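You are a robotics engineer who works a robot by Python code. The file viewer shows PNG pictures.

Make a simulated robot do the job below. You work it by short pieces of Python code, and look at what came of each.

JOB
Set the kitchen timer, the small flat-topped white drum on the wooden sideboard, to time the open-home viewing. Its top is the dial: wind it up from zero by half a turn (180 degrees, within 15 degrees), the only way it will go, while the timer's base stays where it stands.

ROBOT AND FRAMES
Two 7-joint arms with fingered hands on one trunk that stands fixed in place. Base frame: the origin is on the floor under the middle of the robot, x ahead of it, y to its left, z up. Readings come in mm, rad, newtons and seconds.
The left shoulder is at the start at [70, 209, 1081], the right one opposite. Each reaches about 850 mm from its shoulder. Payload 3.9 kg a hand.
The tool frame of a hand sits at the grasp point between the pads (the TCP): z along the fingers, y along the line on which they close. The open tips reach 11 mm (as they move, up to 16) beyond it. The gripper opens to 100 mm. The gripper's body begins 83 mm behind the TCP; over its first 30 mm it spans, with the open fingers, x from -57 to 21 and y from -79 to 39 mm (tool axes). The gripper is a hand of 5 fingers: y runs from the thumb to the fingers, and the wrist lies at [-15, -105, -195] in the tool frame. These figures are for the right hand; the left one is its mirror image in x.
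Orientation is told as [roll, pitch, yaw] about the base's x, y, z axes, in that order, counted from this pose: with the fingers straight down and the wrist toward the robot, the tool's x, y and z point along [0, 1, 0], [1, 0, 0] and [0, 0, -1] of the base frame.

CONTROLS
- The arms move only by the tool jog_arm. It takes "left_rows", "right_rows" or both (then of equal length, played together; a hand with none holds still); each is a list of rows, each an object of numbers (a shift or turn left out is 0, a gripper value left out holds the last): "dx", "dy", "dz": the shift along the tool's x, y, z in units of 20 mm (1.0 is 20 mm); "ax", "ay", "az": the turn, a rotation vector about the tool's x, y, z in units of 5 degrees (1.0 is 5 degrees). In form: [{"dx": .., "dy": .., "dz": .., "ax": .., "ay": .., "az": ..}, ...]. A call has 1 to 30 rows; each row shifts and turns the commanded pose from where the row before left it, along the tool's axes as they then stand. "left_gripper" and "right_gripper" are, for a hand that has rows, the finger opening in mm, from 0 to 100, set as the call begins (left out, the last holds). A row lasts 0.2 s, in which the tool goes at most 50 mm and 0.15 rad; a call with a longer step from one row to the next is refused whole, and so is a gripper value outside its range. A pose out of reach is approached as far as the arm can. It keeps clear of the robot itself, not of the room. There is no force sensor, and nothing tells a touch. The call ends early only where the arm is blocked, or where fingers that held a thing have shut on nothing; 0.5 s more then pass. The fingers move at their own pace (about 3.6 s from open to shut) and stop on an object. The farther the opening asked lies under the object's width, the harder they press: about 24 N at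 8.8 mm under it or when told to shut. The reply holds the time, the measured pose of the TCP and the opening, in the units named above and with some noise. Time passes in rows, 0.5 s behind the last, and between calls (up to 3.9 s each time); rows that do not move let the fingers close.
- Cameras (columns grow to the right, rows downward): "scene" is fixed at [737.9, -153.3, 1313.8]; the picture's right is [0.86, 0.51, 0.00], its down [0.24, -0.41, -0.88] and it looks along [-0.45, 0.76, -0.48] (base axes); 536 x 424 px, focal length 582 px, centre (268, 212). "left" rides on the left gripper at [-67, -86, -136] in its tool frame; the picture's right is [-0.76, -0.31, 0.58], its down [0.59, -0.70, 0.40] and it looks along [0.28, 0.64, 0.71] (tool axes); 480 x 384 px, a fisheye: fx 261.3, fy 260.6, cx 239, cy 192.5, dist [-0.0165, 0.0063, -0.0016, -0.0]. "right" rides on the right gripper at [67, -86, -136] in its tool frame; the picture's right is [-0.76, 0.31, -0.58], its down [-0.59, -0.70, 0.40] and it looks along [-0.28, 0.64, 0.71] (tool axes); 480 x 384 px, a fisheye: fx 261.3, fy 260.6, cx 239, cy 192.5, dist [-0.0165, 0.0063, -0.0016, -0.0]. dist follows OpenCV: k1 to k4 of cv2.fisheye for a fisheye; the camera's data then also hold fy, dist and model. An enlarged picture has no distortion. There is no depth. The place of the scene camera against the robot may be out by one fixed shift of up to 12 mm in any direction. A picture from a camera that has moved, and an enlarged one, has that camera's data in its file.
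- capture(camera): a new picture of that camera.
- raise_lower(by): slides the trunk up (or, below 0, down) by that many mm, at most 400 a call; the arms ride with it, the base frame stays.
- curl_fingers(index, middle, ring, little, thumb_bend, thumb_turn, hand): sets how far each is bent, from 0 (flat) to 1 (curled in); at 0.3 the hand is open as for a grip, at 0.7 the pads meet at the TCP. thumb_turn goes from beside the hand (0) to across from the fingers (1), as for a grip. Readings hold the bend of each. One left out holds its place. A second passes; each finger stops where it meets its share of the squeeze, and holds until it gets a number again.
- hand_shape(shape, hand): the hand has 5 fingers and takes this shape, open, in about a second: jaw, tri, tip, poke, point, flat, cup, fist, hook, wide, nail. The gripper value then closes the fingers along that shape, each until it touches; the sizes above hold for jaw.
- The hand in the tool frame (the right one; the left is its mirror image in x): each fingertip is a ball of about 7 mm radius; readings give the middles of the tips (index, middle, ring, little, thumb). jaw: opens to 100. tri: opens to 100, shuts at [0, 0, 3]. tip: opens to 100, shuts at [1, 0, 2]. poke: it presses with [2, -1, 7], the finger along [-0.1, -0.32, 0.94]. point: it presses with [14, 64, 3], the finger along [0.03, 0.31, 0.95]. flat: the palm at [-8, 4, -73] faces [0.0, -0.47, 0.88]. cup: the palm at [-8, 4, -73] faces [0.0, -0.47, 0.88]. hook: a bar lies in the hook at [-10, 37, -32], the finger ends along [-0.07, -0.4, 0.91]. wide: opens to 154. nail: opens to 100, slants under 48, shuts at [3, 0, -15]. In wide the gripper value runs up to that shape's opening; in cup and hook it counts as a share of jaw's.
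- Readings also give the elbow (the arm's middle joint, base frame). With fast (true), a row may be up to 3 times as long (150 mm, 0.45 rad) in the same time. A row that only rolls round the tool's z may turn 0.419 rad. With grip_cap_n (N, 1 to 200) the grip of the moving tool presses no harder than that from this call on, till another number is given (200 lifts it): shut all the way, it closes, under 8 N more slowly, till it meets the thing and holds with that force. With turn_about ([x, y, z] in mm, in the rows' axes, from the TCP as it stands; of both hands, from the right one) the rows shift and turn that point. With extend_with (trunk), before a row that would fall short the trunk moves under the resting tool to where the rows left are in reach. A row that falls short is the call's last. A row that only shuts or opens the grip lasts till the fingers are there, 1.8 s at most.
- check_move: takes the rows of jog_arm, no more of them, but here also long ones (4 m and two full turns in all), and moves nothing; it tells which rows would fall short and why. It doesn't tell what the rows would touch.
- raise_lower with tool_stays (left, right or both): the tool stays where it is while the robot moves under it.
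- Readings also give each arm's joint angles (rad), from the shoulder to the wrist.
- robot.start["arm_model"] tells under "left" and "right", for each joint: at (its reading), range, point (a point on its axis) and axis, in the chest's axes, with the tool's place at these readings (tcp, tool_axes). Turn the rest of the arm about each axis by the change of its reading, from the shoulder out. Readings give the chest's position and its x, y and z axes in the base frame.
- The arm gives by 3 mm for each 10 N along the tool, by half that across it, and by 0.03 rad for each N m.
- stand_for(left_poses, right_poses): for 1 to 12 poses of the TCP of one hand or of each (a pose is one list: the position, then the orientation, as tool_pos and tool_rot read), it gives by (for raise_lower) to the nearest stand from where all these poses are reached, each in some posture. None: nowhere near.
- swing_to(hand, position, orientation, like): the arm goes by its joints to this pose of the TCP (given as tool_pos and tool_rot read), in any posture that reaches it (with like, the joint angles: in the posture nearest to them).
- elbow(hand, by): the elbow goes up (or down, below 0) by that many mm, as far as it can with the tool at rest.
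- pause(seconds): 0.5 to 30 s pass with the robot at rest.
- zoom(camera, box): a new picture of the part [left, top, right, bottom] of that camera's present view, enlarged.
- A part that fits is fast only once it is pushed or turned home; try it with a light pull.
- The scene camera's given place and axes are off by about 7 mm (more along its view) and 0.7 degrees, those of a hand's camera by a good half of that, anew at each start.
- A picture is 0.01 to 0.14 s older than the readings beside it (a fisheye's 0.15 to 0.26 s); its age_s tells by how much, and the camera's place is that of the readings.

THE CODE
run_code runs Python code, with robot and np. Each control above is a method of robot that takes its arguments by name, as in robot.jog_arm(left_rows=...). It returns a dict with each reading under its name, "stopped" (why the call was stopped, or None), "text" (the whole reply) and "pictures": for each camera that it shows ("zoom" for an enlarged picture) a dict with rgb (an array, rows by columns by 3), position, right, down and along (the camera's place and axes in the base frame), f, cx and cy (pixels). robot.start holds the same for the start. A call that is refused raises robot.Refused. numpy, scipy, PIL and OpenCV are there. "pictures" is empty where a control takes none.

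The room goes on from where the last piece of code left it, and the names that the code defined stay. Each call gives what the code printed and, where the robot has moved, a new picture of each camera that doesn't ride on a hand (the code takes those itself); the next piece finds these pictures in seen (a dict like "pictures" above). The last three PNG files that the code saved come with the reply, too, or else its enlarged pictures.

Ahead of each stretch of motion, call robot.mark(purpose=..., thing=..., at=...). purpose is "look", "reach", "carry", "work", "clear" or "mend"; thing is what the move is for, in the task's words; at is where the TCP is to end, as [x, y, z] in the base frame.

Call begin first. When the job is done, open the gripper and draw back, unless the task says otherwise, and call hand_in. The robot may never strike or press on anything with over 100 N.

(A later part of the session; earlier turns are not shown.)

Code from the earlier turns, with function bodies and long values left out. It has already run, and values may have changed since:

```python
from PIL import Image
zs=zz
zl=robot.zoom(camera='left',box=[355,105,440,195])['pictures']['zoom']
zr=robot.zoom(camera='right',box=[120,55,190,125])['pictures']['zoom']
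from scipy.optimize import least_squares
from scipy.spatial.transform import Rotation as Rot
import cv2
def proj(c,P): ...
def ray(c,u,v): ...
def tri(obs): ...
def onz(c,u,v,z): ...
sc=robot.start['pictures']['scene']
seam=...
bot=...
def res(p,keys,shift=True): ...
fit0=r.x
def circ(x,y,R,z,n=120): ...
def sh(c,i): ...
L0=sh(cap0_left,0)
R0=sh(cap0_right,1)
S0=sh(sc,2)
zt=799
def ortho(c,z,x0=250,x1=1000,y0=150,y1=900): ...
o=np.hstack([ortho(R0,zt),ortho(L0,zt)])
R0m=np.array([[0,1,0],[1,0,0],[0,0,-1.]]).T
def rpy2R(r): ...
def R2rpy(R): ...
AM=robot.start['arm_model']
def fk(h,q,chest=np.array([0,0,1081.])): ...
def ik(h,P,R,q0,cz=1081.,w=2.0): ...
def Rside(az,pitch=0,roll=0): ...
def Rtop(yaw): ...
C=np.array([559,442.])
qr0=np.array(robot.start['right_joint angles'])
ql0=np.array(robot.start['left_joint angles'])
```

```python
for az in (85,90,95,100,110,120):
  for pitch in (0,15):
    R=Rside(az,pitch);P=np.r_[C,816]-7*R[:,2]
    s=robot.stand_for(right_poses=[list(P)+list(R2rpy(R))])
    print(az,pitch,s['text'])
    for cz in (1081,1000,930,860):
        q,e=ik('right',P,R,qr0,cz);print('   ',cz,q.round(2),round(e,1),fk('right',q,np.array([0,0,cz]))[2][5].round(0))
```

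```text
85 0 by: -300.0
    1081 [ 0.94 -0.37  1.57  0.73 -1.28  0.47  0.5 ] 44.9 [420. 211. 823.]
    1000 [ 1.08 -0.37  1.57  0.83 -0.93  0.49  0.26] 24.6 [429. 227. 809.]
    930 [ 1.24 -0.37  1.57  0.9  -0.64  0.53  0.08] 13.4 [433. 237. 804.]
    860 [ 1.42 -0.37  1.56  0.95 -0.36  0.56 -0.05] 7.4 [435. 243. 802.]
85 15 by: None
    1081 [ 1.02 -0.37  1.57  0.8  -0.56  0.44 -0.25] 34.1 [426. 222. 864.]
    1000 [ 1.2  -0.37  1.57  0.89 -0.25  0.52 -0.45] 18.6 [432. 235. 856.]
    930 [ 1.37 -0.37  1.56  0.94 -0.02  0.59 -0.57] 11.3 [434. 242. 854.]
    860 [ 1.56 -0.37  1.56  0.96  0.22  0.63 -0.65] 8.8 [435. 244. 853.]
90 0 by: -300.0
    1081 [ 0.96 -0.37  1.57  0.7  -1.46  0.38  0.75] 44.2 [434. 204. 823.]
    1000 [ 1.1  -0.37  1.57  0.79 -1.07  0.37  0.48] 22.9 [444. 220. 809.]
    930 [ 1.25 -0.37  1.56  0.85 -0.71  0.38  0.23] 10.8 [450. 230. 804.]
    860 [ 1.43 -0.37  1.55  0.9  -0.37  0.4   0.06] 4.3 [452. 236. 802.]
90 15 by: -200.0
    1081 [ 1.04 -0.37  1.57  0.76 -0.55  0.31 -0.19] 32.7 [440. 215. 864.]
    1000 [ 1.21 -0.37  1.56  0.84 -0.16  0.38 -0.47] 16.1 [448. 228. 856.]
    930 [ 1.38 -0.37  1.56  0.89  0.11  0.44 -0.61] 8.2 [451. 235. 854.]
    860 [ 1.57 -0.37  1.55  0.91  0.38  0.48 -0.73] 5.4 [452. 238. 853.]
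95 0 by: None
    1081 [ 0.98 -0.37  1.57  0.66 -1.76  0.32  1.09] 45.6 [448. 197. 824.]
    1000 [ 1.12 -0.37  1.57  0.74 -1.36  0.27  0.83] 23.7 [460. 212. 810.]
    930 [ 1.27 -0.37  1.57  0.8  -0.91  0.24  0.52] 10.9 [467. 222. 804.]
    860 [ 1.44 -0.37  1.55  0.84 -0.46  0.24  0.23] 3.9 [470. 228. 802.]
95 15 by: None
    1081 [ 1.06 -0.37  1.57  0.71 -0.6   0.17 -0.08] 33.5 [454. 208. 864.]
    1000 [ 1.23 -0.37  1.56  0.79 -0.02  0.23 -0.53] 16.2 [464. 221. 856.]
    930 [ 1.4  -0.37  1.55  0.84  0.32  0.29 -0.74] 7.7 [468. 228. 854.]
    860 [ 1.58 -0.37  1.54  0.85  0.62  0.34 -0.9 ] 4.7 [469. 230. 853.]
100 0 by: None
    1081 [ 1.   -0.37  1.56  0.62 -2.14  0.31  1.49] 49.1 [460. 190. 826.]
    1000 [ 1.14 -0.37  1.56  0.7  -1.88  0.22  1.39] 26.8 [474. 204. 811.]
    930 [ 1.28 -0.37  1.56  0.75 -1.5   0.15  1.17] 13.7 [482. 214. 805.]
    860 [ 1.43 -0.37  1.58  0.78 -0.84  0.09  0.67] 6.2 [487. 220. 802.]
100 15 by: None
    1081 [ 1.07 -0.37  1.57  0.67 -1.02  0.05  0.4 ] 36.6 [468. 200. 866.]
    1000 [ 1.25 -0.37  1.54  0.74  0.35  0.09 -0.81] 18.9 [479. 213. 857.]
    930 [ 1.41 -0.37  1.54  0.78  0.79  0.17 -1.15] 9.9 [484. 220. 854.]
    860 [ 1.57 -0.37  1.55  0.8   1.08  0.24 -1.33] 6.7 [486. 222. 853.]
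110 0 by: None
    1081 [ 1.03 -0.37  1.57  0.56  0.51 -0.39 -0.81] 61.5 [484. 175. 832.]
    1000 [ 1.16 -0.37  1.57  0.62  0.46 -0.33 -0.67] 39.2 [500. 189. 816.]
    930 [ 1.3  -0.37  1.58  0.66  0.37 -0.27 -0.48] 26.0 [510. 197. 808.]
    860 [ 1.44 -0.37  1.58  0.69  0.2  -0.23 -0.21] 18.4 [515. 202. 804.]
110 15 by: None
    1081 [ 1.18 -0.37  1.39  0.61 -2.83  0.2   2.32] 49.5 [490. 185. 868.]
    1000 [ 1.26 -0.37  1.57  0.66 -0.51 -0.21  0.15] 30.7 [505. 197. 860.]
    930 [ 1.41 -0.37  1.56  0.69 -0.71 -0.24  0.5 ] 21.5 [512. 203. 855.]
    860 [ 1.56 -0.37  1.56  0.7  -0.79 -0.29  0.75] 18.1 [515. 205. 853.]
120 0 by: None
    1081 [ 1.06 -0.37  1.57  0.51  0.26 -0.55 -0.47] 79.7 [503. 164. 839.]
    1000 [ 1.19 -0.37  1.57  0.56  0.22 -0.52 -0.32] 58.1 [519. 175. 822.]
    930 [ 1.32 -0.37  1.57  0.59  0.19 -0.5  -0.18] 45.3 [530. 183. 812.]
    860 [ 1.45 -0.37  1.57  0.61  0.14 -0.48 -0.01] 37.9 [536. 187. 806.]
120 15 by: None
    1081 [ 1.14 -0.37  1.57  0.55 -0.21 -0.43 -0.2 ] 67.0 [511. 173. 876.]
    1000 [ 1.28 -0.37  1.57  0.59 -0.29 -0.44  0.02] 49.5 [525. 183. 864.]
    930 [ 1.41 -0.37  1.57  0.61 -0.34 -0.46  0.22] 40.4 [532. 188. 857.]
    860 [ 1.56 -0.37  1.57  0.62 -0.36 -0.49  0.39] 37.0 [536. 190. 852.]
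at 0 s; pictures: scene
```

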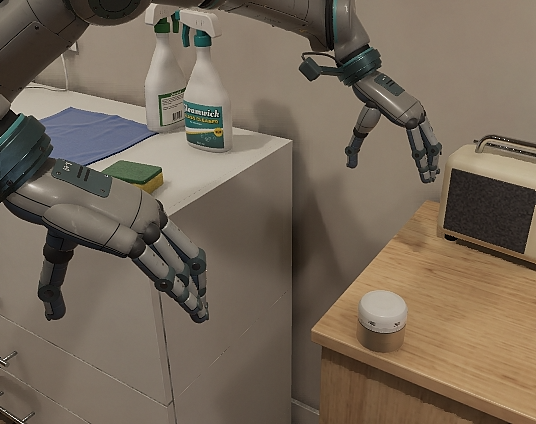

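```python
def rows_from(poses,P0,R0):
    rows=[]
    for P,R in poses:
        d=R0.T@(P-P0)/20;a=np.degrees(Rot.from_matrix(R0.T@R).as_rotvec())/5
        rows.append(dict(dx=float(d[0]),dy=float(d[1]),dz=float(d[2]),ax=float(a[0]),ay=float(a[1]),az=float(a[2])))
        P0,R0=P,R
    return rows
PL=np.array(robot.start['left_tool_pos']);RL=rpy2R(robot.start['left_tool_rot'])
for y0 in (60,80,95,110,130,145):
    ps=[(PL+(np.r_[C,930]-PL)*s,Rtop(y0*s)) for s in np.linspace(0,1,7)[1:]]+[(np.r_[C,850],Rtop(y0))]+[(np.r_[C,850],Rtop(y0-d)) for d in range(10,191,10)]
    r=robot.check_move(left_rows=rows_from(ps,PL,RL))
    print(y0,r['text'])
print(r.keys())
rng=np.random.default_rng(0)
lo,hi=np.array(AM['left']['range']).T
for cz in (830,):
    for yaw in range(-100,161,20):
        sols=[]
        for k in range(8):
            q,e=ik('left',np.r_[C,850],Rtop(yaw),ql0 if k==0 else rng.uniform(lo,hi),cz,w=0.5)
            if e<1: sols.append(q)
        print(cz,yaw,len(sols),[s.round(2).tolist() for s in sols[:3]])
```

```text
60 left hand would fall short: row 20, 21, 22, 23, 24, 25, 26 (row 20: joint 3, 6 at its end (1 is at the shoulder); short by 2.0 mm and 0.157 rad; no clear posture reaches the last pose from here; it does with the tool turned by [0.401, -0.332, 0.0] rad about the base axes; with extend_with the robot looks for a place from which the rows are in reach)
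left fingertips at the last pose, as now bent (base frame): [[518.0, 404.0, 850.0], [530.0, 392.0, 846.0], [543.0, 380.0, 850.0], [557.0, 373.0, 871.0], [596.0, 487.0, 847.0]]
80 left hand would fall short: row 7, 22, 23, 24, 25, 26 (row 7: joint 3, 7 at its end (1 is at the shoulder); short by 27.0 mm and 0.0 rad; no clear posture reaches the last pose from here; it does with the tool turned by [0.105, -0.244, 0.0] rad about the base axes; with extend_with the robot looks for a place from which the rows are in reach)
left fingertips at the last pose, as now bent (base frame): [[534.0, 393.0, 850.0], [549.0, 385.0, 846.0], [565.0, 378.0, 850.0], [580.0, 377.0, 871.0], [578.0, 497.0, 847.0]]
95 left hand would fall short: row 6, 7, 8, 9, 23, 24, 25, 26 (row 6: joint 3, 7 at its end (1 is at the shoulder); short by 11.0 mm and 0.105 rad; another posture of the arm reaches the last pose; with extend_with the robot looks for a place from which the rows are in reach)
left fingertips at the last pose, as now bent (base frame): [[548.0, 388.0, 850.0], [564.0, 385.0, 846.0], [581.0, 382.0, 850.0], [597.0, 385.0, 871.0], [564.0, 500.0, 847.0]]
110 left hand would fall short: row 6, 7, 8, 9, 10, 25, 26 (row 6: joint 3, 7 at its end (1 is at the shoulder); short by 28.0 mm and 0.297 rad; another posture of the arm reaches the last pose; with extend_with the robot looks for a place from which the rows are in reach)
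left fingertips at the last pose, as now bent (base frame): [[562.0, 387.0, 850.0], [579.0, 388.0, 846.0], [596.0, 390.0, 850.0], [610.0, 397.0, 871.0], [548.0, 500.0, 847.0]]
130 left hand would fall short: row 5, 6, 7, 8, 9, 10, 11, 12 (row 5: joint 3, 7 at its end (1 is at the shoulder); short by 18.0 mm and 0.227 rad; another posture of the arm reaches the last pose; with extend_with the robot looks for a place from which the rows are in reach)
left fingertips at the last pose, as now bent (base frame): [[581.0, 392.0, 850.0], [596.0, 398.0, 846.0], [612.0, 406.0, 850.0], [623.0, 417.0, 871.0], [530.0, 493.0, 847.0]]
145 left hand would fall short: row 5, 6, 7, 8, 9, 10, 11, 12, 13, 14 (row 5: joint 3, 7 at its end (1 is at the shoulder); short by 29.0 mm and 0.419 rad; another posture of the arm reaches the last pose; with extend_with the robot looks for a place from which the rows are in reach)
left fingertips at the last pose, as now bent (base frame): [[593.0, 399.0, 850.0], [606.0, 410.0, 846.0], [619.0, 421.0, 850.0], [627.0, 434.0, 871.0], [518.0, 483.0, 847.0]]
dict_keys(['stopped', 'text', 'left hand would fall short', 'left fingertips at the last pose, as now bent (base frame)', 'pictures'])
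830 -100 0 []
830 -80 0 []
830 -60 7 [[2.34, 0.26, -0.9, 0.8, -2.83, 2.22, 0.57], [2.53, 0.77, 0.26, 0.8, 2.39, 1.9, 1.16], [2.44, 0.89, 0.61, 0.8, 0.19, -1.95, -0.63]]
830 -40 6 [[2.48, 0.15, -0.9, 1.1, -2.64, 1.82, 0.97], [1.86, 1.17, 1.86, 1.1, -0.64, -1.98, -0.01], [1.46, 1.04, 2.54, 1.1, -0.81, -2.27, 0.18]]
830 -20 7 [[2.5, -0.03, -1.01, 1.32, -2.43, 1.59, 1.26], [1.38, 1.14, 2.54, 1.32, -1.01, -2.07, 0.44], [1.75, 1.26, 1.98, 1.32, -0.9, -1.85, 0.33]]
830 0 6 [[2.45, -0.2, -1.12, 1.47, -2.26, 1.43, 1.57], [1.92, 1.31, 1.77, 1.47, -1.09, -1.78, 0.71], [2.94, 1.1, 0.41, 1.47, -0.8, -1.34, 0.47]]
830 20 6 [[2.34, -0.36, -1.25, 1.55, -2.19, 1.33, 1.94], [1.55, 1.24, 2.22, 1.55, 0.49, 2.04, 2.97], [2.72, -0.13, -0.77, 1.55, 0.99, -0.94, -0.35]]
830 40 5 [[2.49, -0.37, -1.03, 1.56, -2.51, 1.04, 2.57], [1.64, -0.37, -2.11, 1.56, -1.94, 1.89, 2.09], [2.94, 0.9, 0.33, 1.56, -1.01, -1.47, 1.39]]
830 60 5 [[2.15, 1.12, 1.43, 1.51, -1.17, -2.29, 2.08], [1.59, 1.06, 2.17, 1.51, -1.19, -2.68, 2.24], [2.68, 0.97, 0.68, 1.51, 0.86, 1.9, -2.44]]
830 80 4 [[1.6, -0.37, -2.18, 1.38, -2.33, 1.92, 2.86], [2.73, 0.65, 0.36, 1.38, 1.18, 1.86, -2.15], [2.64, -0.16, -0.58, 1.38, 0.17, -1.22, 1.4]]
830 100 5 [[1.5, -0.2, -2.42, 1.19, -2.51, 2.34, 2.97], [2.33, -0.31, -0.99, 1.19, 0.69, -1.56, 1.6], [2.58, 0.58, 0.43, 1.19, 1.07, 2.16, -2.08]]
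830 120 5 [[2.42, 0.04, -0.42, 0.92, 0.27, -2.01, 2.4], [2.45, 0.39, 0.24, 0.92, 1.23, 2.34, -2.05], [2.42, 0.49, 0.44, 0.92, 0.94, 2.49, -2.12]]
830 140 3 [[2.18, 0.1, -0.57, 0.52, 0.87, -2.6, 2.97], [2.23, 0.28, 0.06, 0.52, 0.47, -2.82, -2.97], [2.04, -0.01, -1.19, 0.52, 1.45, -2.63, 2.83]]
830 160 0 []
at 0 s; pictures: scene
```

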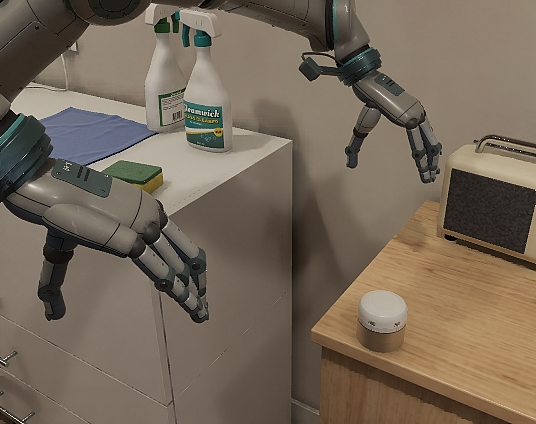

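```python
def ik3(P,R,q0,q3,cz=1081.):
    def f(x):
        q=np.r_[x[:2],q3,x[2:]]
        p,Rq,_=fk('left',q,np.array([0,0,cz]))
        return np.r_[p-P,300*Rot.from_matrix(Rq@R.T).as_rotvec()]
    r=least_squares(f,np.r_[q0[:2],q0[3:]]);return np.r_[r.x[:2],q3,r.x[2:]],np.linalg.norm(r.fun)
for q3 in (-0.6,-0.2,0.2,0.5):
    print('q3',q3)
    q,e=ik3(np.r_[C,852],Rtop(125),np.array([2.18,0.18,-0.18,1.22,-0.2,-1.44,2.55]),q3)
    qq=q.copy()
    for yaw in range(125,-66,-5):
        q,e=ik('left',np.r_[C,852],Rtop(yaw),q,w=1)
        qq,e2=ik3(np.r_[C,852],Rtop(yaw),qq,q3)
        if (125-yaw)%20==0: print(yaw,q.round(2),round(e,1),'| fixed',qq.round(2),round(e2,1))
```

```text
q3 -0.6
125 [ 2.03 -0.1  -0.6   1.16  0.37 -1.42  2.32] 0.0 | fixed [ 2.03 -0.1  -0.6   1.16  0.37 -1.42  2.32] 0.0
105 [ 2.14 -0.16 -0.57  1.39  0.17 -1.04  1.97] 0.0 | fixed [ 2.13 -0.19 -0.6   1.39  0.21 -1.04  1.94] 0.0
85 [ 2.25 -0.17 -0.53  1.58 -0.03 -0.69  1.64] 0.0 | fixed [ 2.2  -0.23 -0.6   1.58  0.14 -0.68  1.52] 0.0
65 [ 2.35 -0.09 -0.48  1.71 -0.26 -0.37  1.33] 0.0 | fixed [ 2.27 -0.22 -0.6   1.71  0.27 -0.35  0.91] 0.0
45 [ 2.44  0.07 -0.43  1.79 -0.51 -0.13  1.02] 0.0 | fixed [ 2.32 -0.14 -0.6   1.79  1.17 -0.22 -0.41] 0.0
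25 [ 2.56  0.36 -0.35  1.79 -0.78 -0.06  0.71] 0.0 | fixed [ 2.37 -0.01 -0.6   1.79  1.71 -0.39 -1.27] 0.0
5 [ 2.7   0.82 -0.18  1.73 -0.93 -0.29  0.31] 0.0 | fixed [ 2.39  0.13 -0.6   1.73  1.66 -0.6  -1.51] 0.0
-15 [ 2.68  1.18  0.08  1.6  -0.81 -0.64 -0.2 ] 0.0 | fixed [ 2.37  0.24 -0.6   1.6   1.53 -0.85 -1.6 ] 0.0
-35 [ 2.42  1.24  0.38  1.42 -0.49 -0.92 -0.68] 0.0 | fixed [ 2.29  0.31 -0.6   1.42  1.46 -1.14 -1.64] 0.0
-55 [ 2.18  1.15  0.58  1.2  -0.17 -1.23 -1.03] 0.0 | fixed [ 2.16  0.35 -0.6   1.2   1.47 -1.47 -1.68] 0.0
q3 -0.2
125 [ 2.15  0.17 -0.2   1.16 -0.11 -1.51  2.61] 0.0 | fixed [ 2.15  0.17 -0.2   1.16 -0.11 -1.51  2.61] 0.0
105 [ 2.27  0.17 -0.19  1.39 -0.41 -1.2   2.36] 0.0 | fixed [ 2.27  0.15 -0.2   1.39 -0.39 -1.19  2.35] 0.0
85 [ 2.38  0.2  -0.19  1.58 -0.71 -0.91  2.15] 0.0 | fixed [ 2.38  0.19 -0.2   1.58 -0.69 -0.9   2.14] 0.0
65 [ 2.47  0.25 -0.22  1.71 -1.02 -0.63  1.95] 0.0 | fixed [ 2.48  0.28 -0.2   1.71 -1.05 -0.66  1.97] 0.0
45 [ 2.54  0.35 -0.25  1.79 -1.32 -0.39  1.74] 0.0 | fixed [ 2.57  0.44 -0.2   1.79 -1.4  -0.48  1.78] 0.0
25 [ 2.63  0.56 -0.24  1.79 -1.44 -0.26  1.3 ] 0.0 | fixed [ 2.65  0.63 -0.2   1.79 -1.49 -0.34  1.33] 0.0
5 [ 2.74  1.   -0.08  1.73 -1.23 -0.46  0.54] 0.0 | fixed [ 2.69  0.79 -0.2   1.73 -0.85 -0.26  0.24] 0.0
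-15 [ 2.65  1.28  0.19  1.6  -0.94 -0.72 -0.1 ] 0.0 | fixed [ 2.64  0.82 -0.2   1.6   0.06 -0.45 -0.87] 0.0
-35 [ 2.38  1.27  0.46  1.42 -0.54 -0.95 -0.64] 0.0 | fixed [ 2.5   0.76 -0.2   1.42  0.5  -0.81 -1.32] 0.0
-55 [ 2.15  1.17  0.63  1.2  -0.21 -1.25 -1.01] 0.0 | fixed [ 2.32  0.68 -0.2   1.2   0.76 -1.21 -1.52] 0.0
q3 0.2
125 [ 2.15  0.45  0.2   1.16 -0.48 -1.74  2.88] 0.0 | fixed [ 2.15  0.45  0.2   1.16 -0.48 -1.74  2.88] 0.0
105 [ 2.27  0.54  0.22  1.39 -0.8  -1.54  2.67] 0.0 | fixed [ 2.27  0.52  0.2   1.39 -0.79 -1.52  2.66] 0.0
85 [ 2.37  0.65  0.21  1.58 -1.12 -1.36  2.45] 0.0 | fixed [ 2.38  0.64  0.2   1.58 -1.11 -1.34  2.45] 0.0
65 [ 2.48  0.8   0.19  1.71 -1.41 -1.19  2.19] 0.0 | fixed [ 2.48  0.81  0.2   1.71 -1.41 -1.2   2.19] 0.0
45 [ 2.58  0.97  0.16  1.79 -1.62 -1.02  1.83] 0.0 | fixed [ 2.57  1.01  0.2   1.79 -1.63 -1.07  1.83] 0.0
25 [ 2.68  1.14  0.12  1.79 -1.66 -0.85  1.33] 0.0 | fixed [ 2.65  1.21  0.2   1.79 -1.68 -0.92  1.32] 0.0
5 [ 2.71  1.3   0.16  1.73 -1.45 -0.76  0.66] 0.0 | fixed [ 2.69  1.32  0.2   1.73 -1.46 -0.79  0.67] 0.0
-15 [ 2.56  1.36  0.35  1.6  -1.04 -0.8  -0.03] 0.0 | fixed [ 2.64  1.28  0.2   1.6  -0.95 -0.73 -0.1 ] 0.0
-35 [ 2.32  1.3   0.55  1.42 -0.59 -0.97 -0.61] 0.0 | fixed [ 2.5   1.14  0.2   1.42 -0.31 -0.86 -0.8 ] 0.0
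-55 [ 2.11  1.19  0.7   1.2  -0.25 -1.26 -0.99] 0.0 | fixed [ 2.32  0.98  0.2   1.2   0.16 -1.17 -1.23] 0.0
q3 0.5
125 [ 2.11  0.55  0.35  1.16 -0.58 -1.84  2.97] 0.0 | fixed [ 2.07  0.63  0.5   1.16 -0.66 -1.95  3.05] 0.0
105 [ 2.22  0.66  0.37  1.39 -0.9  -1.67  2.75] 0.0 | fixed [ 2.17  0.74  0.5   1.39 -0.96 -1.78  2.81] 0.0
85 [ 2.32  0.8   0.38  1.58 -1.21 -1.52  2.51] 0.0 | fixed [ 2.26  0.88  0.5   1.58 -1.25 -1.62  2.54] 0.0
65 [ 2.4   0.96  0.38  1.71 -1.48 -1.37  2.21] 0.0 | fixed [ 2.33  1.04  0.5   1.71 -1.51 -1.46  2.22] 0.0
45 [ 2.49  1.15  0.36  1.79 -1.67 -1.2   1.82] 0.0 | fixed [ 2.4   1.22  0.5   1.79 -1.69 -1.28  1.81] 0.0
25 [ 2.56  1.31  0.36  1.79 -1.7  -1.02  1.3 ] 0.0 | fixed [ 2.45  1.37  0.5   1.79 -1.72 -1.08  1.29] 0.0
5 [ 2.56  1.41  0.4   1.73 -1.5  -0.88  0.68] 0.0 | fixed [ 2.48  1.44  0.5   1.73 -1.52 -0.91  0.68] 0.0
-15 [ 2.45  1.4   0.49  1.6  -1.08 -0.85 -0.  ] 0.0 | fixed [ 2.45  1.41  0.5   1.6  -1.09 -0.85 -0.  ] 0.0
-35 [ 2.26  1.33  0.64  1.42 -0.63 -0.99 -0.58] 0.0 | fixed [ 2.35  1.29  0.5   1.42 -0.56 -0.96 -0.63] 0.0
-55 [ 2.07  1.2   0.76  1.2  -0.28 -1.27 -0.96] 0.0 | fixed [ 2.21  1.13  0.5   1.2  -0.12 -1.22 -1.06] 0.0
at 0 s; pictures: none, as the robot has not moved
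```

```python
Ppre=np.r_[C,925.]
qpre,e=ik3(Ppre,Rtop(125),np.array([2.18,0.3,0,1.22,-0.3,-1.6,2.7]),0.05)
qg,e2=ik3(np.r_[C,850],Rtop(125),qpre,0.05)
print(qpre,e,qg,e2)
hp=np.array([[-6,56,0],[11,57,4],[28,58,0],[43,54,-21],[0,-58,3],[-67,-86,-136]])
for s in np.linspace(0,1,11):
    p,R,pts=fk('left',ql0+(qpre-ql0)*s);W=p+hp@R.T
    print(round(s,1),p.round(0),R[:,2].round(2),'max y',W[:,1].max().round(0),'min z',W[:,2].min().round(0),'elbow',pts[3].round(0))
print('bottles',onz(S0,208,148,855),onz(S0,165,128,855))
print('elbow out',fk('left',[2.69,1.32,0.2,1.73,-1.46,-0.79,0.67])[2][3],fk('left',[2.11,1.19,0.7,1.2,-0.25,-1.26,-0.99])[2][3])
```

```text
[ 2.294  0.349  0.05   1.16  -0.287 -1.804  2.791] 5.312469534155808e-13 [ 2.155  0.349  0.05   1.161 -0.356 -1.641  2.788] 1.1500162747713583e-11
0.0 [496. 606. 966.] [ 0. -0. -1.] max y 649.0 min z 962.0 elbow [ 274.  318. 1255.]
0.1 [550. 618. 962.] [ 0.12  0.07 -0.99] max y 667.0 min z 951.0 elbow [ 276.  318. 1252.]
0.2 [594. 627. 964.] [ 0.23  0.12 -0.97] max y 683.0 min z 947.0 elbow [ 279.  317. 1250.]
0.3 [627. 634. 968.] [ 0.31  0.16 -0.94] max y 695.0 min z 945.0 elbow [ 281.  317. 1247.]
0.4 [645. 635. 969.] [ 0.37  0.19 -0.91] max y 699.0 min z 945.0 elbow [ 283.  315. 1245.]
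0.5 [649. 630. 964.] [ 0.39  0.21 -0.9 ] max y 693.0 min z 941.0 elbow [ 286.  314. 1243.]
0.6 [643. 613. 953.] [ 0.37  0.22 -0.9 ] max y 674.0 min z 935.0 elbow [ 287.  313. 1242.]
0.7 [628. 585. 938.] [ 0.32  0.2  -0.93] max y 640.0 min z 926.0 elbow [ 289.  311. 1240.]
0.8 [607. 544. 926.] [ 0.24  0.16 -0.96] max y 598.0 min z 919.0 elbow [ 291.  309. 1239.]
0.9 [583. 494. 920.] [ 0.13  0.08 -0.99] max y 546.0 min z 915.0 elbow [ 292.  308. 1239.]
1.0 [559. 442. 925.] [-0. -0. -1.] max y 491.0 min z 921.0 elbow [ 293.  306. 1238.]
bottles [ 64.366 752.586 855.   ] [-86.096 798.713 855.   ]
elbow out [ 129.877  486.362 1137.754] [ 188.798  469.086 1125.606]
at 0 s; pictures: none, as the robot has not moved
```

```python
Pmid=np.array([535,485,965.])
qm,e=ik('left',Pmid,Rtop(45),ql0);print(qm,e)
for s in np.linspace(0,1,6):
    p,R,pts=fk('left',qm+(qpre-qm)*s);W=p+hp@R.T
    print(round(s,1),p.round(0),'max y',W[:,1].max().round(0),'min z',W[:,2].min().round(0))
def ease(n): 
    s=np.arange(1,n+1)/n;return 0.5*s+0.5*(0.5-0.5*np.cos(np.pi*s))
ps=[(PL+(Pmid-PL)*s,Rtop(45*s)) for s in ease(8)]
rows=rows_from(ps,PL,RL)
ck=robot.check_move(left_rows=rows);print(ck['text'])
robot.mark(purpose='reach',thing="kitchen timer's dial",at=[559,442,925])
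r=robot.hand_shape(shape='tri',hand='left');print(r['left_fingertips'],r['left_bend'])
r=robot.jog_arm(left_rows=rows);print(r['text'])
rmid=r
cap1=robot.capture(camera='left')['pictures']['left']
Image.fromarray(cap1['rgb']).resize((960,768)).save('left.png')
```

```text
[ 2.221 -0.371 -1.096  1.774 -2.001  0.827  2.337] 0.05391329227193534
0.0 [535. 485. 965.] max y 554.0 min z 961.0
0.2 [610. 514. 948.] max y 580.0 min z 931.0
0.4 [644. 534. 942.] max y 596.0 min z 918.0
0.6 [633. 536. 930.] max y 591.0 min z 909.0
0.8 [597. 502. 915.] max y 555.0 min z 903.0
1.0 [559. 442. 925.] max y 491.0 min z 921.0
every row is in reach
left fingertips at the last pose, as now bent (base frame): [[578.0, 520.0, 965.0], [567.0, 534.0, 961.0], [556.0, 546.0, 965.0], [543.0, 554.0, 986.0], [493.0, 445.0, 962.0]]
[[-9.0, 54.8, 0.0], [8.7, 57.3, 4.2], [23.7, -14.5, -35.2], [34.9, -12.7, -40.7], [-0.5, -58.5, 2.5]] [0.31, 0.3, 0.9, 0.91, 0.29, 0.98]
clock: 3.6
left_tool_pos: [534.3, 484.8, 965.3]
left_tool_rot: [-0.002, 0.003, 0.785]
left_opening: 99.7
left_shape: tri
left_bend: [0.31, 0.3, 0.93, 0.96, 0.29, 0.98]
left_fingertips: [[-9.0, 54.8, 0.0], [8.7, 57.3, 4.2], [23.9, -16.0, -40.8], [33.6, -14.7, -49.2], [-0.5, -58.5, 2.5]]
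left_joint angles: [2.379, -0.276, -0.927, 1.775, -2.166, 0.66, 2.459]
left_elbow: [278.5, 157.0, 1271.1]
right_tool_pos: [442.3, 128.6, 1027.3]
right_tool_rot: [0.0, 0.002, 0.672]
right_opening: 99.7
right_shape: jaw
right_bend: [0.3, 0.3, 0.3, 0.3, 0.3, 0.98]
right_fingertips: [[5.9, 55.6, -0.4], [-10.6, 56.0, 4.1], [-28.4, 57.4, -0.4], [-42.9, 53.0, -20.4], [0.8, -58.0, 2.9]]
right_joint angles: [2.883, -0.016, 0.789, 1.871, -0.321, -0.534, 0.529]
right_elbow: [164.6, -184.1, 1355.6]
left joints allow a turn about the tool's z of: [2.094, 0.0]
trunk travel left (down, up): [-723.0, 117.0]
chest position: [-0.1, 0.7, 1080.6]
chest axes: [[1.0, 0.0, -0.0001], [0.0, 1.0, 0.0001], [0.0001, -0.0001, 1.0]]
at 4 s; pictures: scene, left.png
```

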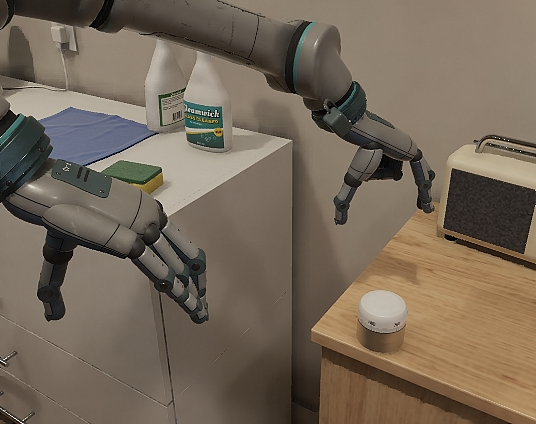

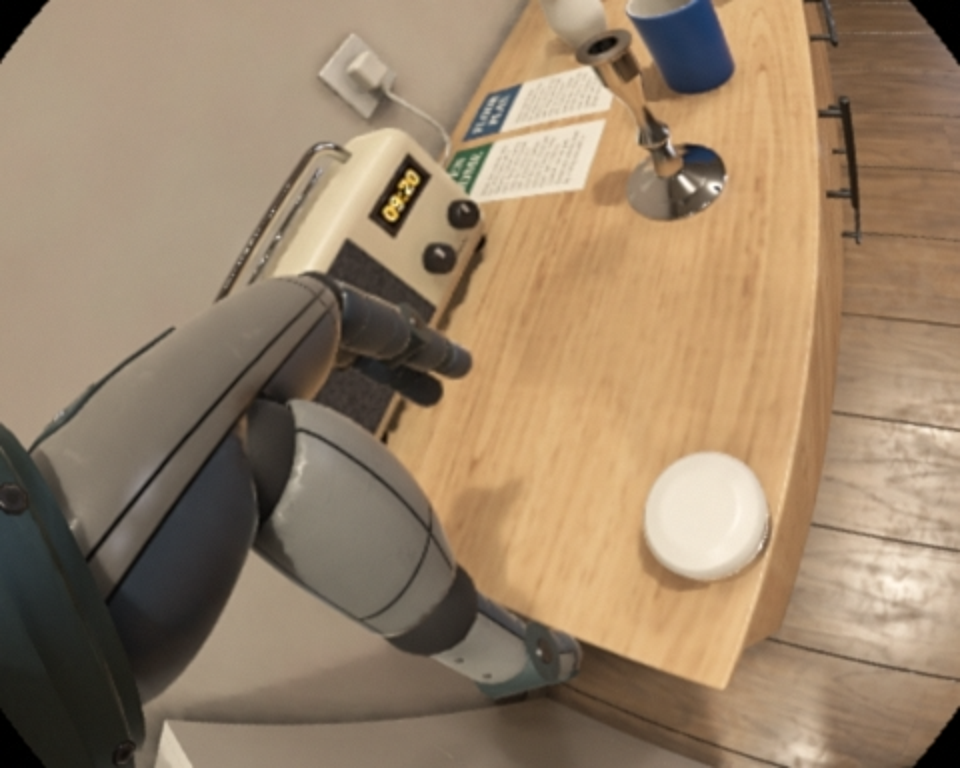

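```python
def Z(cam,box): return robot.zoom(camera=cam,box=box)['pictures']['zoom']
def save(q,n,k=2): Image.fromarray(q['rgb']).resize((q['rgb'].shape[1]*k,q['rgb'].shape[0]*k),Image.LANCZOS).save(n+'.png')
z1=Z('left',[310,215,398,300])
z1s=Z('scene',[325,160,445,240])
robot.mark(purpose='reach',thing="kitchen timer's dial",at=[559,442,925])
r=robot.swing_to(hand='left',position=[float(v) for v in Ppre],orientation=[0,0,float(np.radians(125))],like=[float(v) for v in qpre]);print(r['text'])
rpre=r
cap2=robot.capture(camera='left')['pictures']['left']
save(z1,'z1');save(cap2,'left')
ps=[(np.r_[C,852],Rtop(125))]+[(np.r_[C,848],Rtop(125-d)) for d in range(10,201,10)]
print(robot.check_move(left_rows=rows_from(ps,Ppre,Rtop(125)))['text'])
```

```text
clock: 7.0
left_tool_pos: [558.5, 440.1, 924.5]
left_tool_rot: [-0.004, 0.0, 2.182]
left_opening: 99.7
left_shape: tri
left_bend: [0.31, 0.3, 0.93, 0.96, 0.29, 0.98]
left_fingertips: [[-9.0, 54.8, 0.0], [8.7, 57.3, 4.2], [23.9, -16.0, -40.8], [33.6, -14.7, -49.2], [-0.5, -58.5, 2.5]]
left_joint angles: [2.295, 0.293, -0.026, 1.166, -0.229, -1.751, 2.74]
left_elbow: [297.1, 293.2, 1241.0]
right_tool_pos: [442.3, 128.7, 1027.1]
right_tool_rot: [0.0, 0.002, 0.672]
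right_opening: 99.7
right_shape: jaw
right_bend: [0.3, 0.3, 0.3, 0.3, 0.3, 0.98]
right_fingertips: [[5.9, 55.6, -0.4], [-10.6, 56.0, 4.1], [-28.4, 57.4, -0.4], [-42.9, 53.0, -20.4], [0.8, -58.0, 2.9]]
right_joint angles: [2.883, -0.017, 0.787, 1.871, -0.321, -0.534, 0.529]
right_elbow: [163.2, -182.9, 1353.4]
trunk travel left (down, up): [-723.0, 117.0]
chest position: [-0.1, 0.8, 1080.8]
chest axes: [[1.0, 0.0, -0.0001], [0.0, 1.0, 0.0], [0.0001, 0.0, 1.0]]
every row is in reach
left fingertips at the last pose, as now bent (base frame): [[565.0, 387.0, 848.0], [582.0, 389.0, 844.0], [578.0, 464.0, 888.0], [587.0, 465.0, 897.0], [544.0, 498.0, 845.0]]
at 7 s; pictures: scene, z1.png, left.png
```

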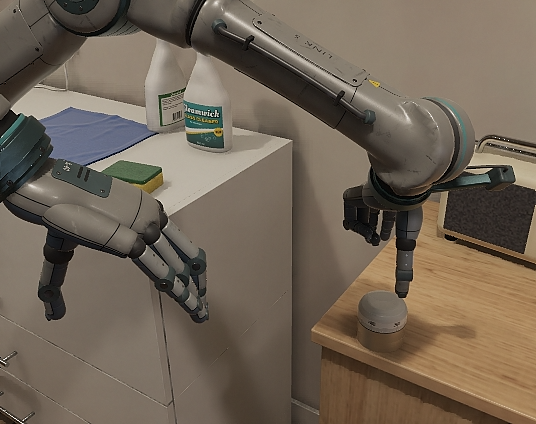

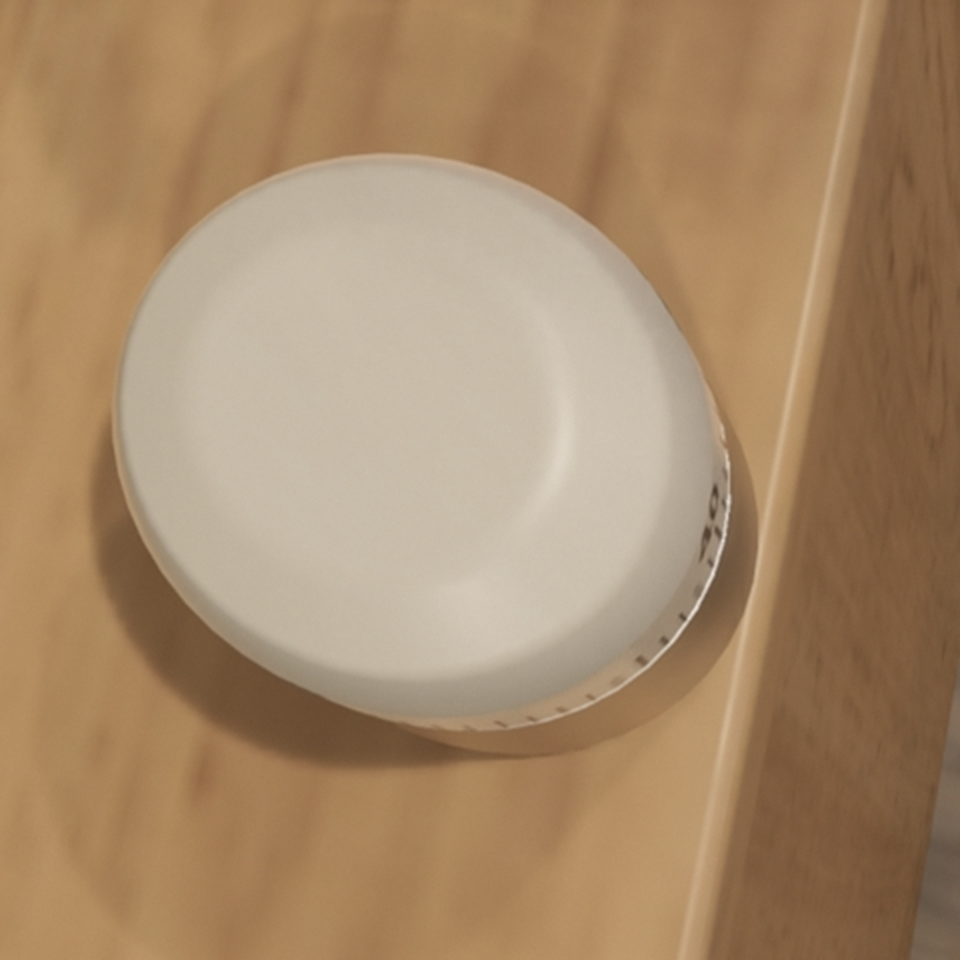

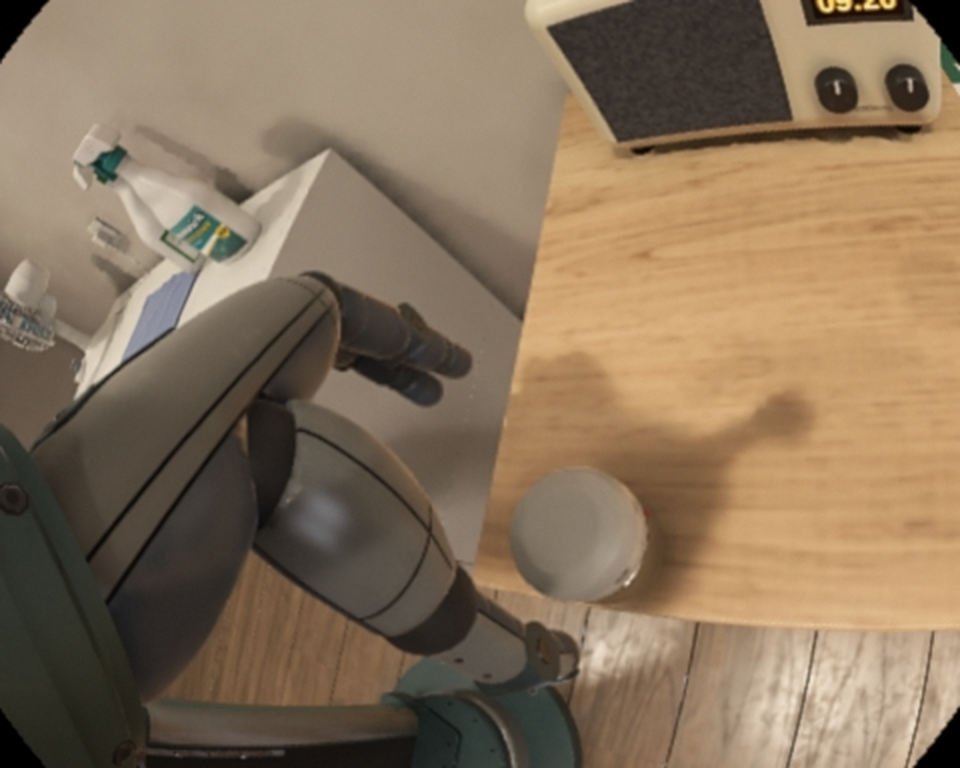

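```python
z2=Z('left',[248,225,338,310]);save(z2,'z2')
z2f=Z('left',[190,160,300,350]);
im=cv2.resize(z2f['rgb'],None,fx=2,fy=2,interpolation=cv2.INTER_CUBIC)
def tipsW(r): return np.array(r['left_tool_pos'])+np.array(r['left_fingertips'])@rpy2R(r['left_tool_rot']).T
def drawball(im,c,T,rad=7,k=2):
    d=T-c['position'];d/=np.linalg.norm(d);a=np.cross(d,[0,0,1.]);a/=np.linalg.norm(a);b=np.cross(d,a);t=np.linspace(0,6.29,40)
    cv2.polylines(im,[np.int32(proj(c,T+rad*(np.outer(np.cos(t),a)+np.outer(np.sin(t),b)))*k)],False,(0,255,0),1)
for T in tipsW(rpre)[[0,1,4]]: drawball(im,z2f,T)
Image.fromarray(im).save('z2f.png')
z2s=Z('scene',[335,225,445,360])
im=cv2.resize(z2s['rgb'],None,fx=2,fy=2,interpolation=cv2.INTER_CUBIC)
for T in tipsW(rpre)[[0,1,4]]: drawball(im,sh(z2s,2),T)
Image.fromarray(im).save('z2s.png')
print(z2['position'])
```

```text
[ 664.1  408.9 1058.9]
at 7 s; pictures: z2.png, z2f.png, z2s.png
```

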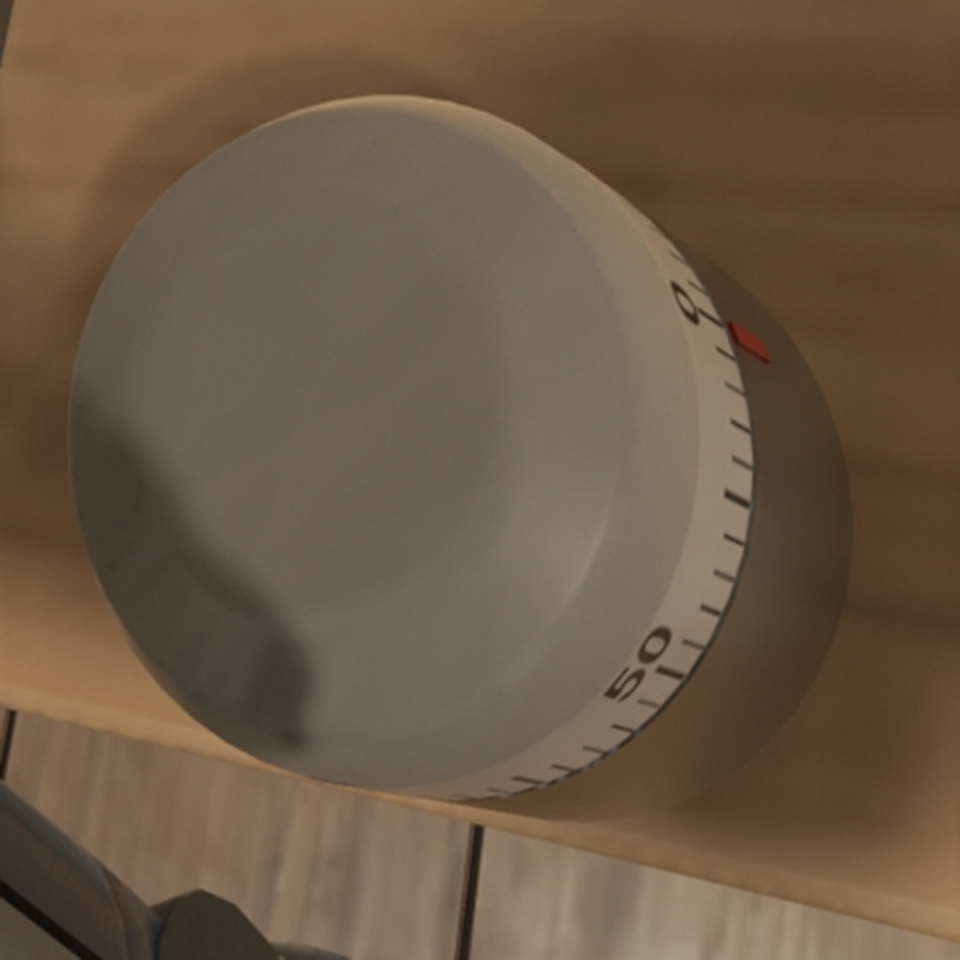

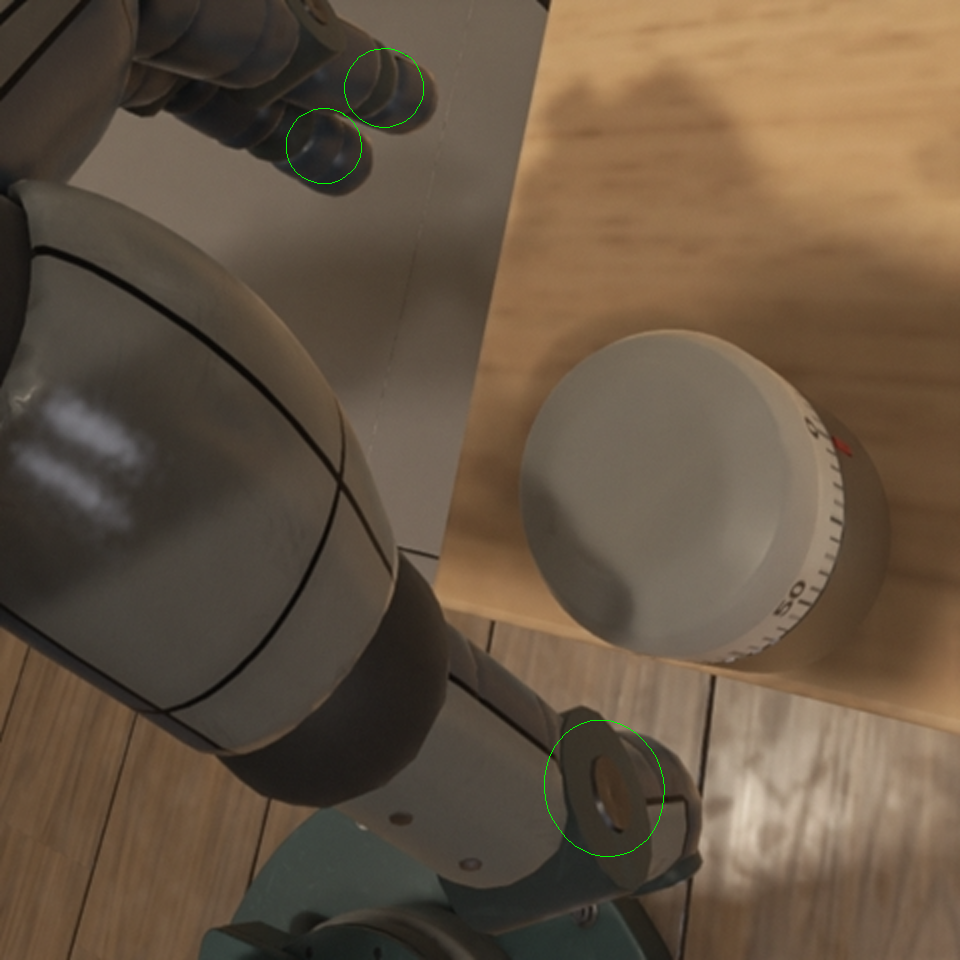

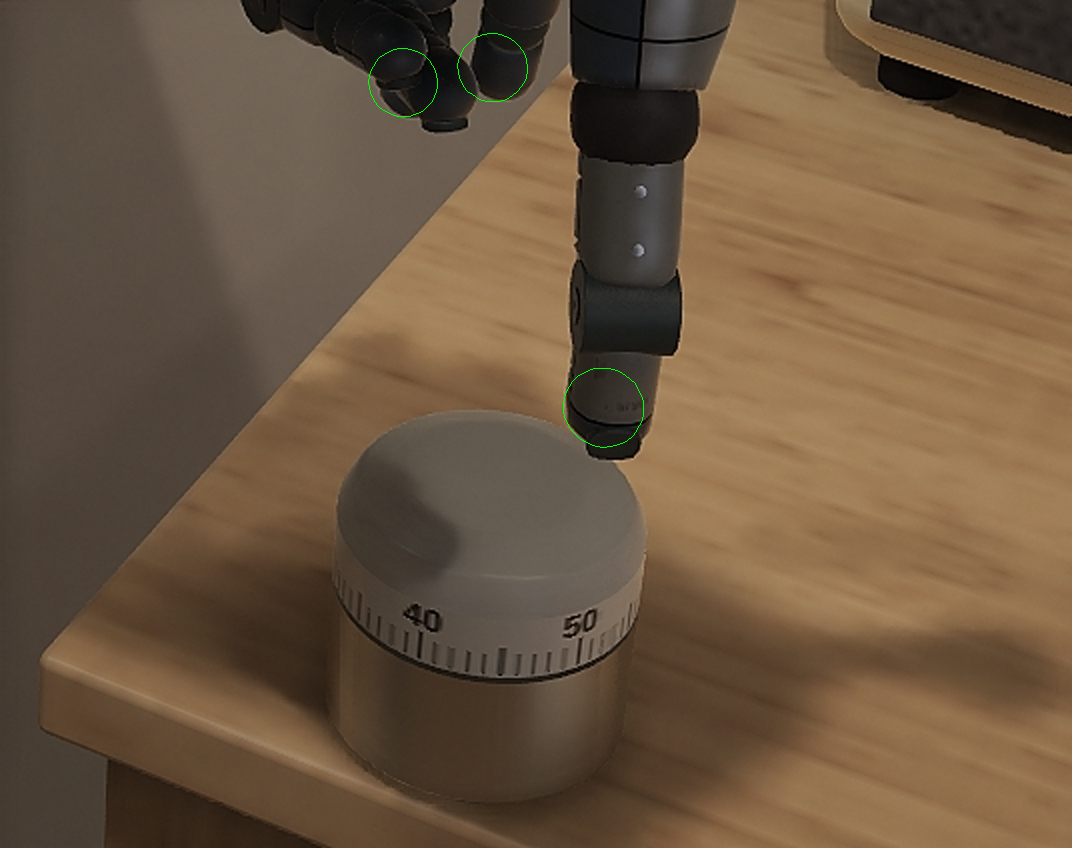

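```python
def adj(c,p):
    c=dict(c);A=np.c_[c['right'],c['down'],c['along']]
    c['position']=c['position']+A@p[:3];A=A@Rot.from_rotvec(np.radians(p[3:6])).as_matrix()
    c['right'],c['down'],c['along']=A.T;return c
views=[('l',zl,{20:(420,686),15:(290,677),25:(557,643),10:(193,625)},seam['l'],bot['l']),
('r',zr,{40:(603,660),35:(506,627),30:(415,559)},seam['r'],bot['r']),
('s',zs,{40:(409,518),45:(531,541),50:(648,525),35:(317,461),55:(722,474)},seam['s'],bot['s']),
('l',z2,{60:(722,323),55:(749,505),50:(683,678),45:(538,783)},[(700,280),(743,390),(754,480),(738,580),(705,650),(637,733),(572,773),(500,797)],[(790,352),(830,430),(852,520),(840,620),(800,705),(740,768)]),
('l',z1,{35:(647,665),30:(507,728)},[(730,490),(716,566),(686,623),(648,666),(595,702),(540,722),(480,730)],[(757,560),(735,630),(690,690),(620,738),(540,755),(470,748)])]
corner=[('l',cap0_left,(459,199)),('l',cap1,(362,344)),('l',z2f,(436/2,606/2)),('r',cap0_right,(110,114)),('s',z2s,(42/2,657/2))]
TW=tipsW(rpre)
tipobs=[('l',z2f,0,(397,93)),('l',z2f,1,(334,157)),('s',z2s,0,(506,66)),('s',z2s,4,(609,411))]
def perp(c,P,u,v):
    d=ray(c,u,v);w=P-c['position'];return w-d*(w@d)
def res2(p):
    x,y,R,z0,z1_,a0=p[:6];K=p[6:9];E={'l':p[9:15],'r':p[15:21],'s':p[21:27]};out=[]
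    for k,s in (('l',[2.5,2.5,3,.25,.25,.25]),('r',[2.5,2.5,3,.25,.25,.25]),('s',[7,7,9,.45,.45,.45])): out+=list(E[k]/np.array(s))
    for j,(k,c,ticks,sm,bt) in enumerate(views):
        c=adj(c,E[k]);n=p[27+3*j:30+3*j];c['position']=c['position']+n;out+=list(n/0.6)
        for m,(u,v) in ticks.items():
            a=np.radians(a0+6*m);out+=list(perp(c,np.array([x+R*np.cos(a),y+R*np.sin(a),z1_+0.8]),u/2,v/2)/0.4)
        for pts,z,RR in ((sm,z1_,R),(bt,z0,R-0.3)):
            for u,v in pts:
                P=onz(c,u/2,v/2,z);out.append((np.hypot(P[0]-x,P[1]-y)-RR)/0.5)
    for k,c,(u,v) in corner: out+=list(perp(adj(c,E[k]),K,u,v)/1.8)
    for k,c,i,(u,v) in tipobs: out+=list(perp(adj(c,E[k]),TW[i],u/2,v/2)/1.0)
    return np.array(out)
rr=least_squares(res2,np.r_[559,442,31,802,834,30,472,416,797,np.zeros(18+15)])
sd=np.sqrt(np.diag(np.linalg.inv(rr.jac.T@rr.jac)))
print(rr.x[:9],sd[:9]);print(rr.x[9:27].reshape(3,6));print(rr.x[27:].reshape(-1,3),np.std(rr.fun))
fit=rr.x;E={'l':fit[9:15],'r':fit[15:21],'s':fit[21:27]}
print('top',tri([(adj(zl,E['l']),398/2,405/2),(adj(zr,E['r']),592/2,410/2),(adj(zs,E['s']),520/2,258/2)]))
# height of the band's upper edge
def oncyl(c,u,v,cx,cy,R):
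    d=ray(c,u,v);o=c['position'][:2]-[cx,cy];a=d[:2]@d[:2];b=2*o@d[:2];cc=o@o-R*R
    t=(-b-np.sqrt(b*b-4*a*cc))/2/a;P=c['position']+t*d
    return round(float(np.degrees(np.arctan2(P[1]-cy,P[0]-cx))),1),round(float(P[2]),1)
print('band top',oncyl(adj(zs,E['s']),540/2,457/2,*fit[:3]),'pointer',oncyl(adj(z2,E['l']),749/2,342/2,fit[0],fit[1],fit[2]+.5))
```

```text
[558.375 440.052  31.334 803.843 836.176  27.005 471.729 411.327 798.144] [0.504 0.588 0.192 1.129 0.997 0.289 1.124 1.166 1.793]
[[-2.174 -2.038 -1.73   0.112  0.303 -0.349]
 [-0.515  1.305 -0.067 -0.142 -0.081 -0.118]
 [ 2.431 -2.26   7.177  0.188 -0.129  0.095]]
[[-0.077 -0.054 -0.213]
 [-0.164 -0.007 -0.055]
 [ 0.16   0.149  0.073]
 [-0.108  0.417  0.257]
 [ 0.189 -0.504 -0.063]] 0.4896338293441461
top (array([557.959, 438.86 , 860.6  ]), [np.float64(0.3845710162990064), np.float64(0.5794695254793137), np.float64(0.41110131718402676)])
band top (-63.8, 851.4) pointer (25.0, 831.3)
at 7 s; pictures: none, as the robot has not moved
```

```python
def show(r):
    print({k:r[k] for k in ('stopped','clock','left_tool_pos','left_tool_rot','left_opening','left_bend','left_fingertips','left_joint angles','chest position')})
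Pg=np.array([559,441.5,854.5])
robot.mark(purpose='reach',thing="kitchen timer's dial",at=[558.5,440.5,854])
ps=[(Ppre+(Pg-Ppre)*s,Rtop(125)) for s in ease(7)]
r=robot.jog_arm(left_rows=rows_from(ps,Ppre,Rtop(125)),left_gripper=76);show(r);r3=r
z3=Z('left',[225,165,365,335]);z3s=Z('scene',[335,260,445,360])
for q,k,n in ((z3,'l','z3'),(z3s,'s','z3s')):
    im=cv2.resize(q['rgb'],None,fx=2,fy=2,interpolation=cv2.INTER_CUBIC);c=adj(q,E[k])
    for T in tipsW(r)[[0,1,4]]: drawball(im,c,T)
    cv2.polylines(im,[np.int32(proj(c,circ(*fit[:3],fit[4]))*2)],False,(255,0,0),1)
    Image.fromarray(im).save(n+'.png')
print(tipsW(r)[[0,1,4]],np.linalg.norm(tipsW(r)[[0,1,4],:2]-fit[:2],axis=1))
```

```text
{'stopped': None, 'clock': 8.9, 'left_tool_pos': [558.6, 441.1, 856.2], 'left_tool_rot': [-0.004, -0.002, 2.18], 'left_opening': 75.1, 'left_bend': [0.4, 0.4, 0.93, 0.96, 0.4, 0.99], 'left_fingertips': [[-6.4, 45.8, 3.1], [8.6, 45.6, 4.1], [24.3, -17.4, -39.6], [32.5, -16.2, -48.4], [0.5, -45.3, 3.2]], 'left_joint angles': [2.173, 0.3, -0.017, 1.175, -0.298, -1.606, 2.745], 'chest position': [-0.1, 1.0, 1080.1]}
[[537.648 482.335 853.217]
 [525.463 473.592 852.157]
 [584.118 403.676 852.907]] [47.089 46.99  44.564]
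at 9 s; pictures: scene, z3.png, z3s.png
```

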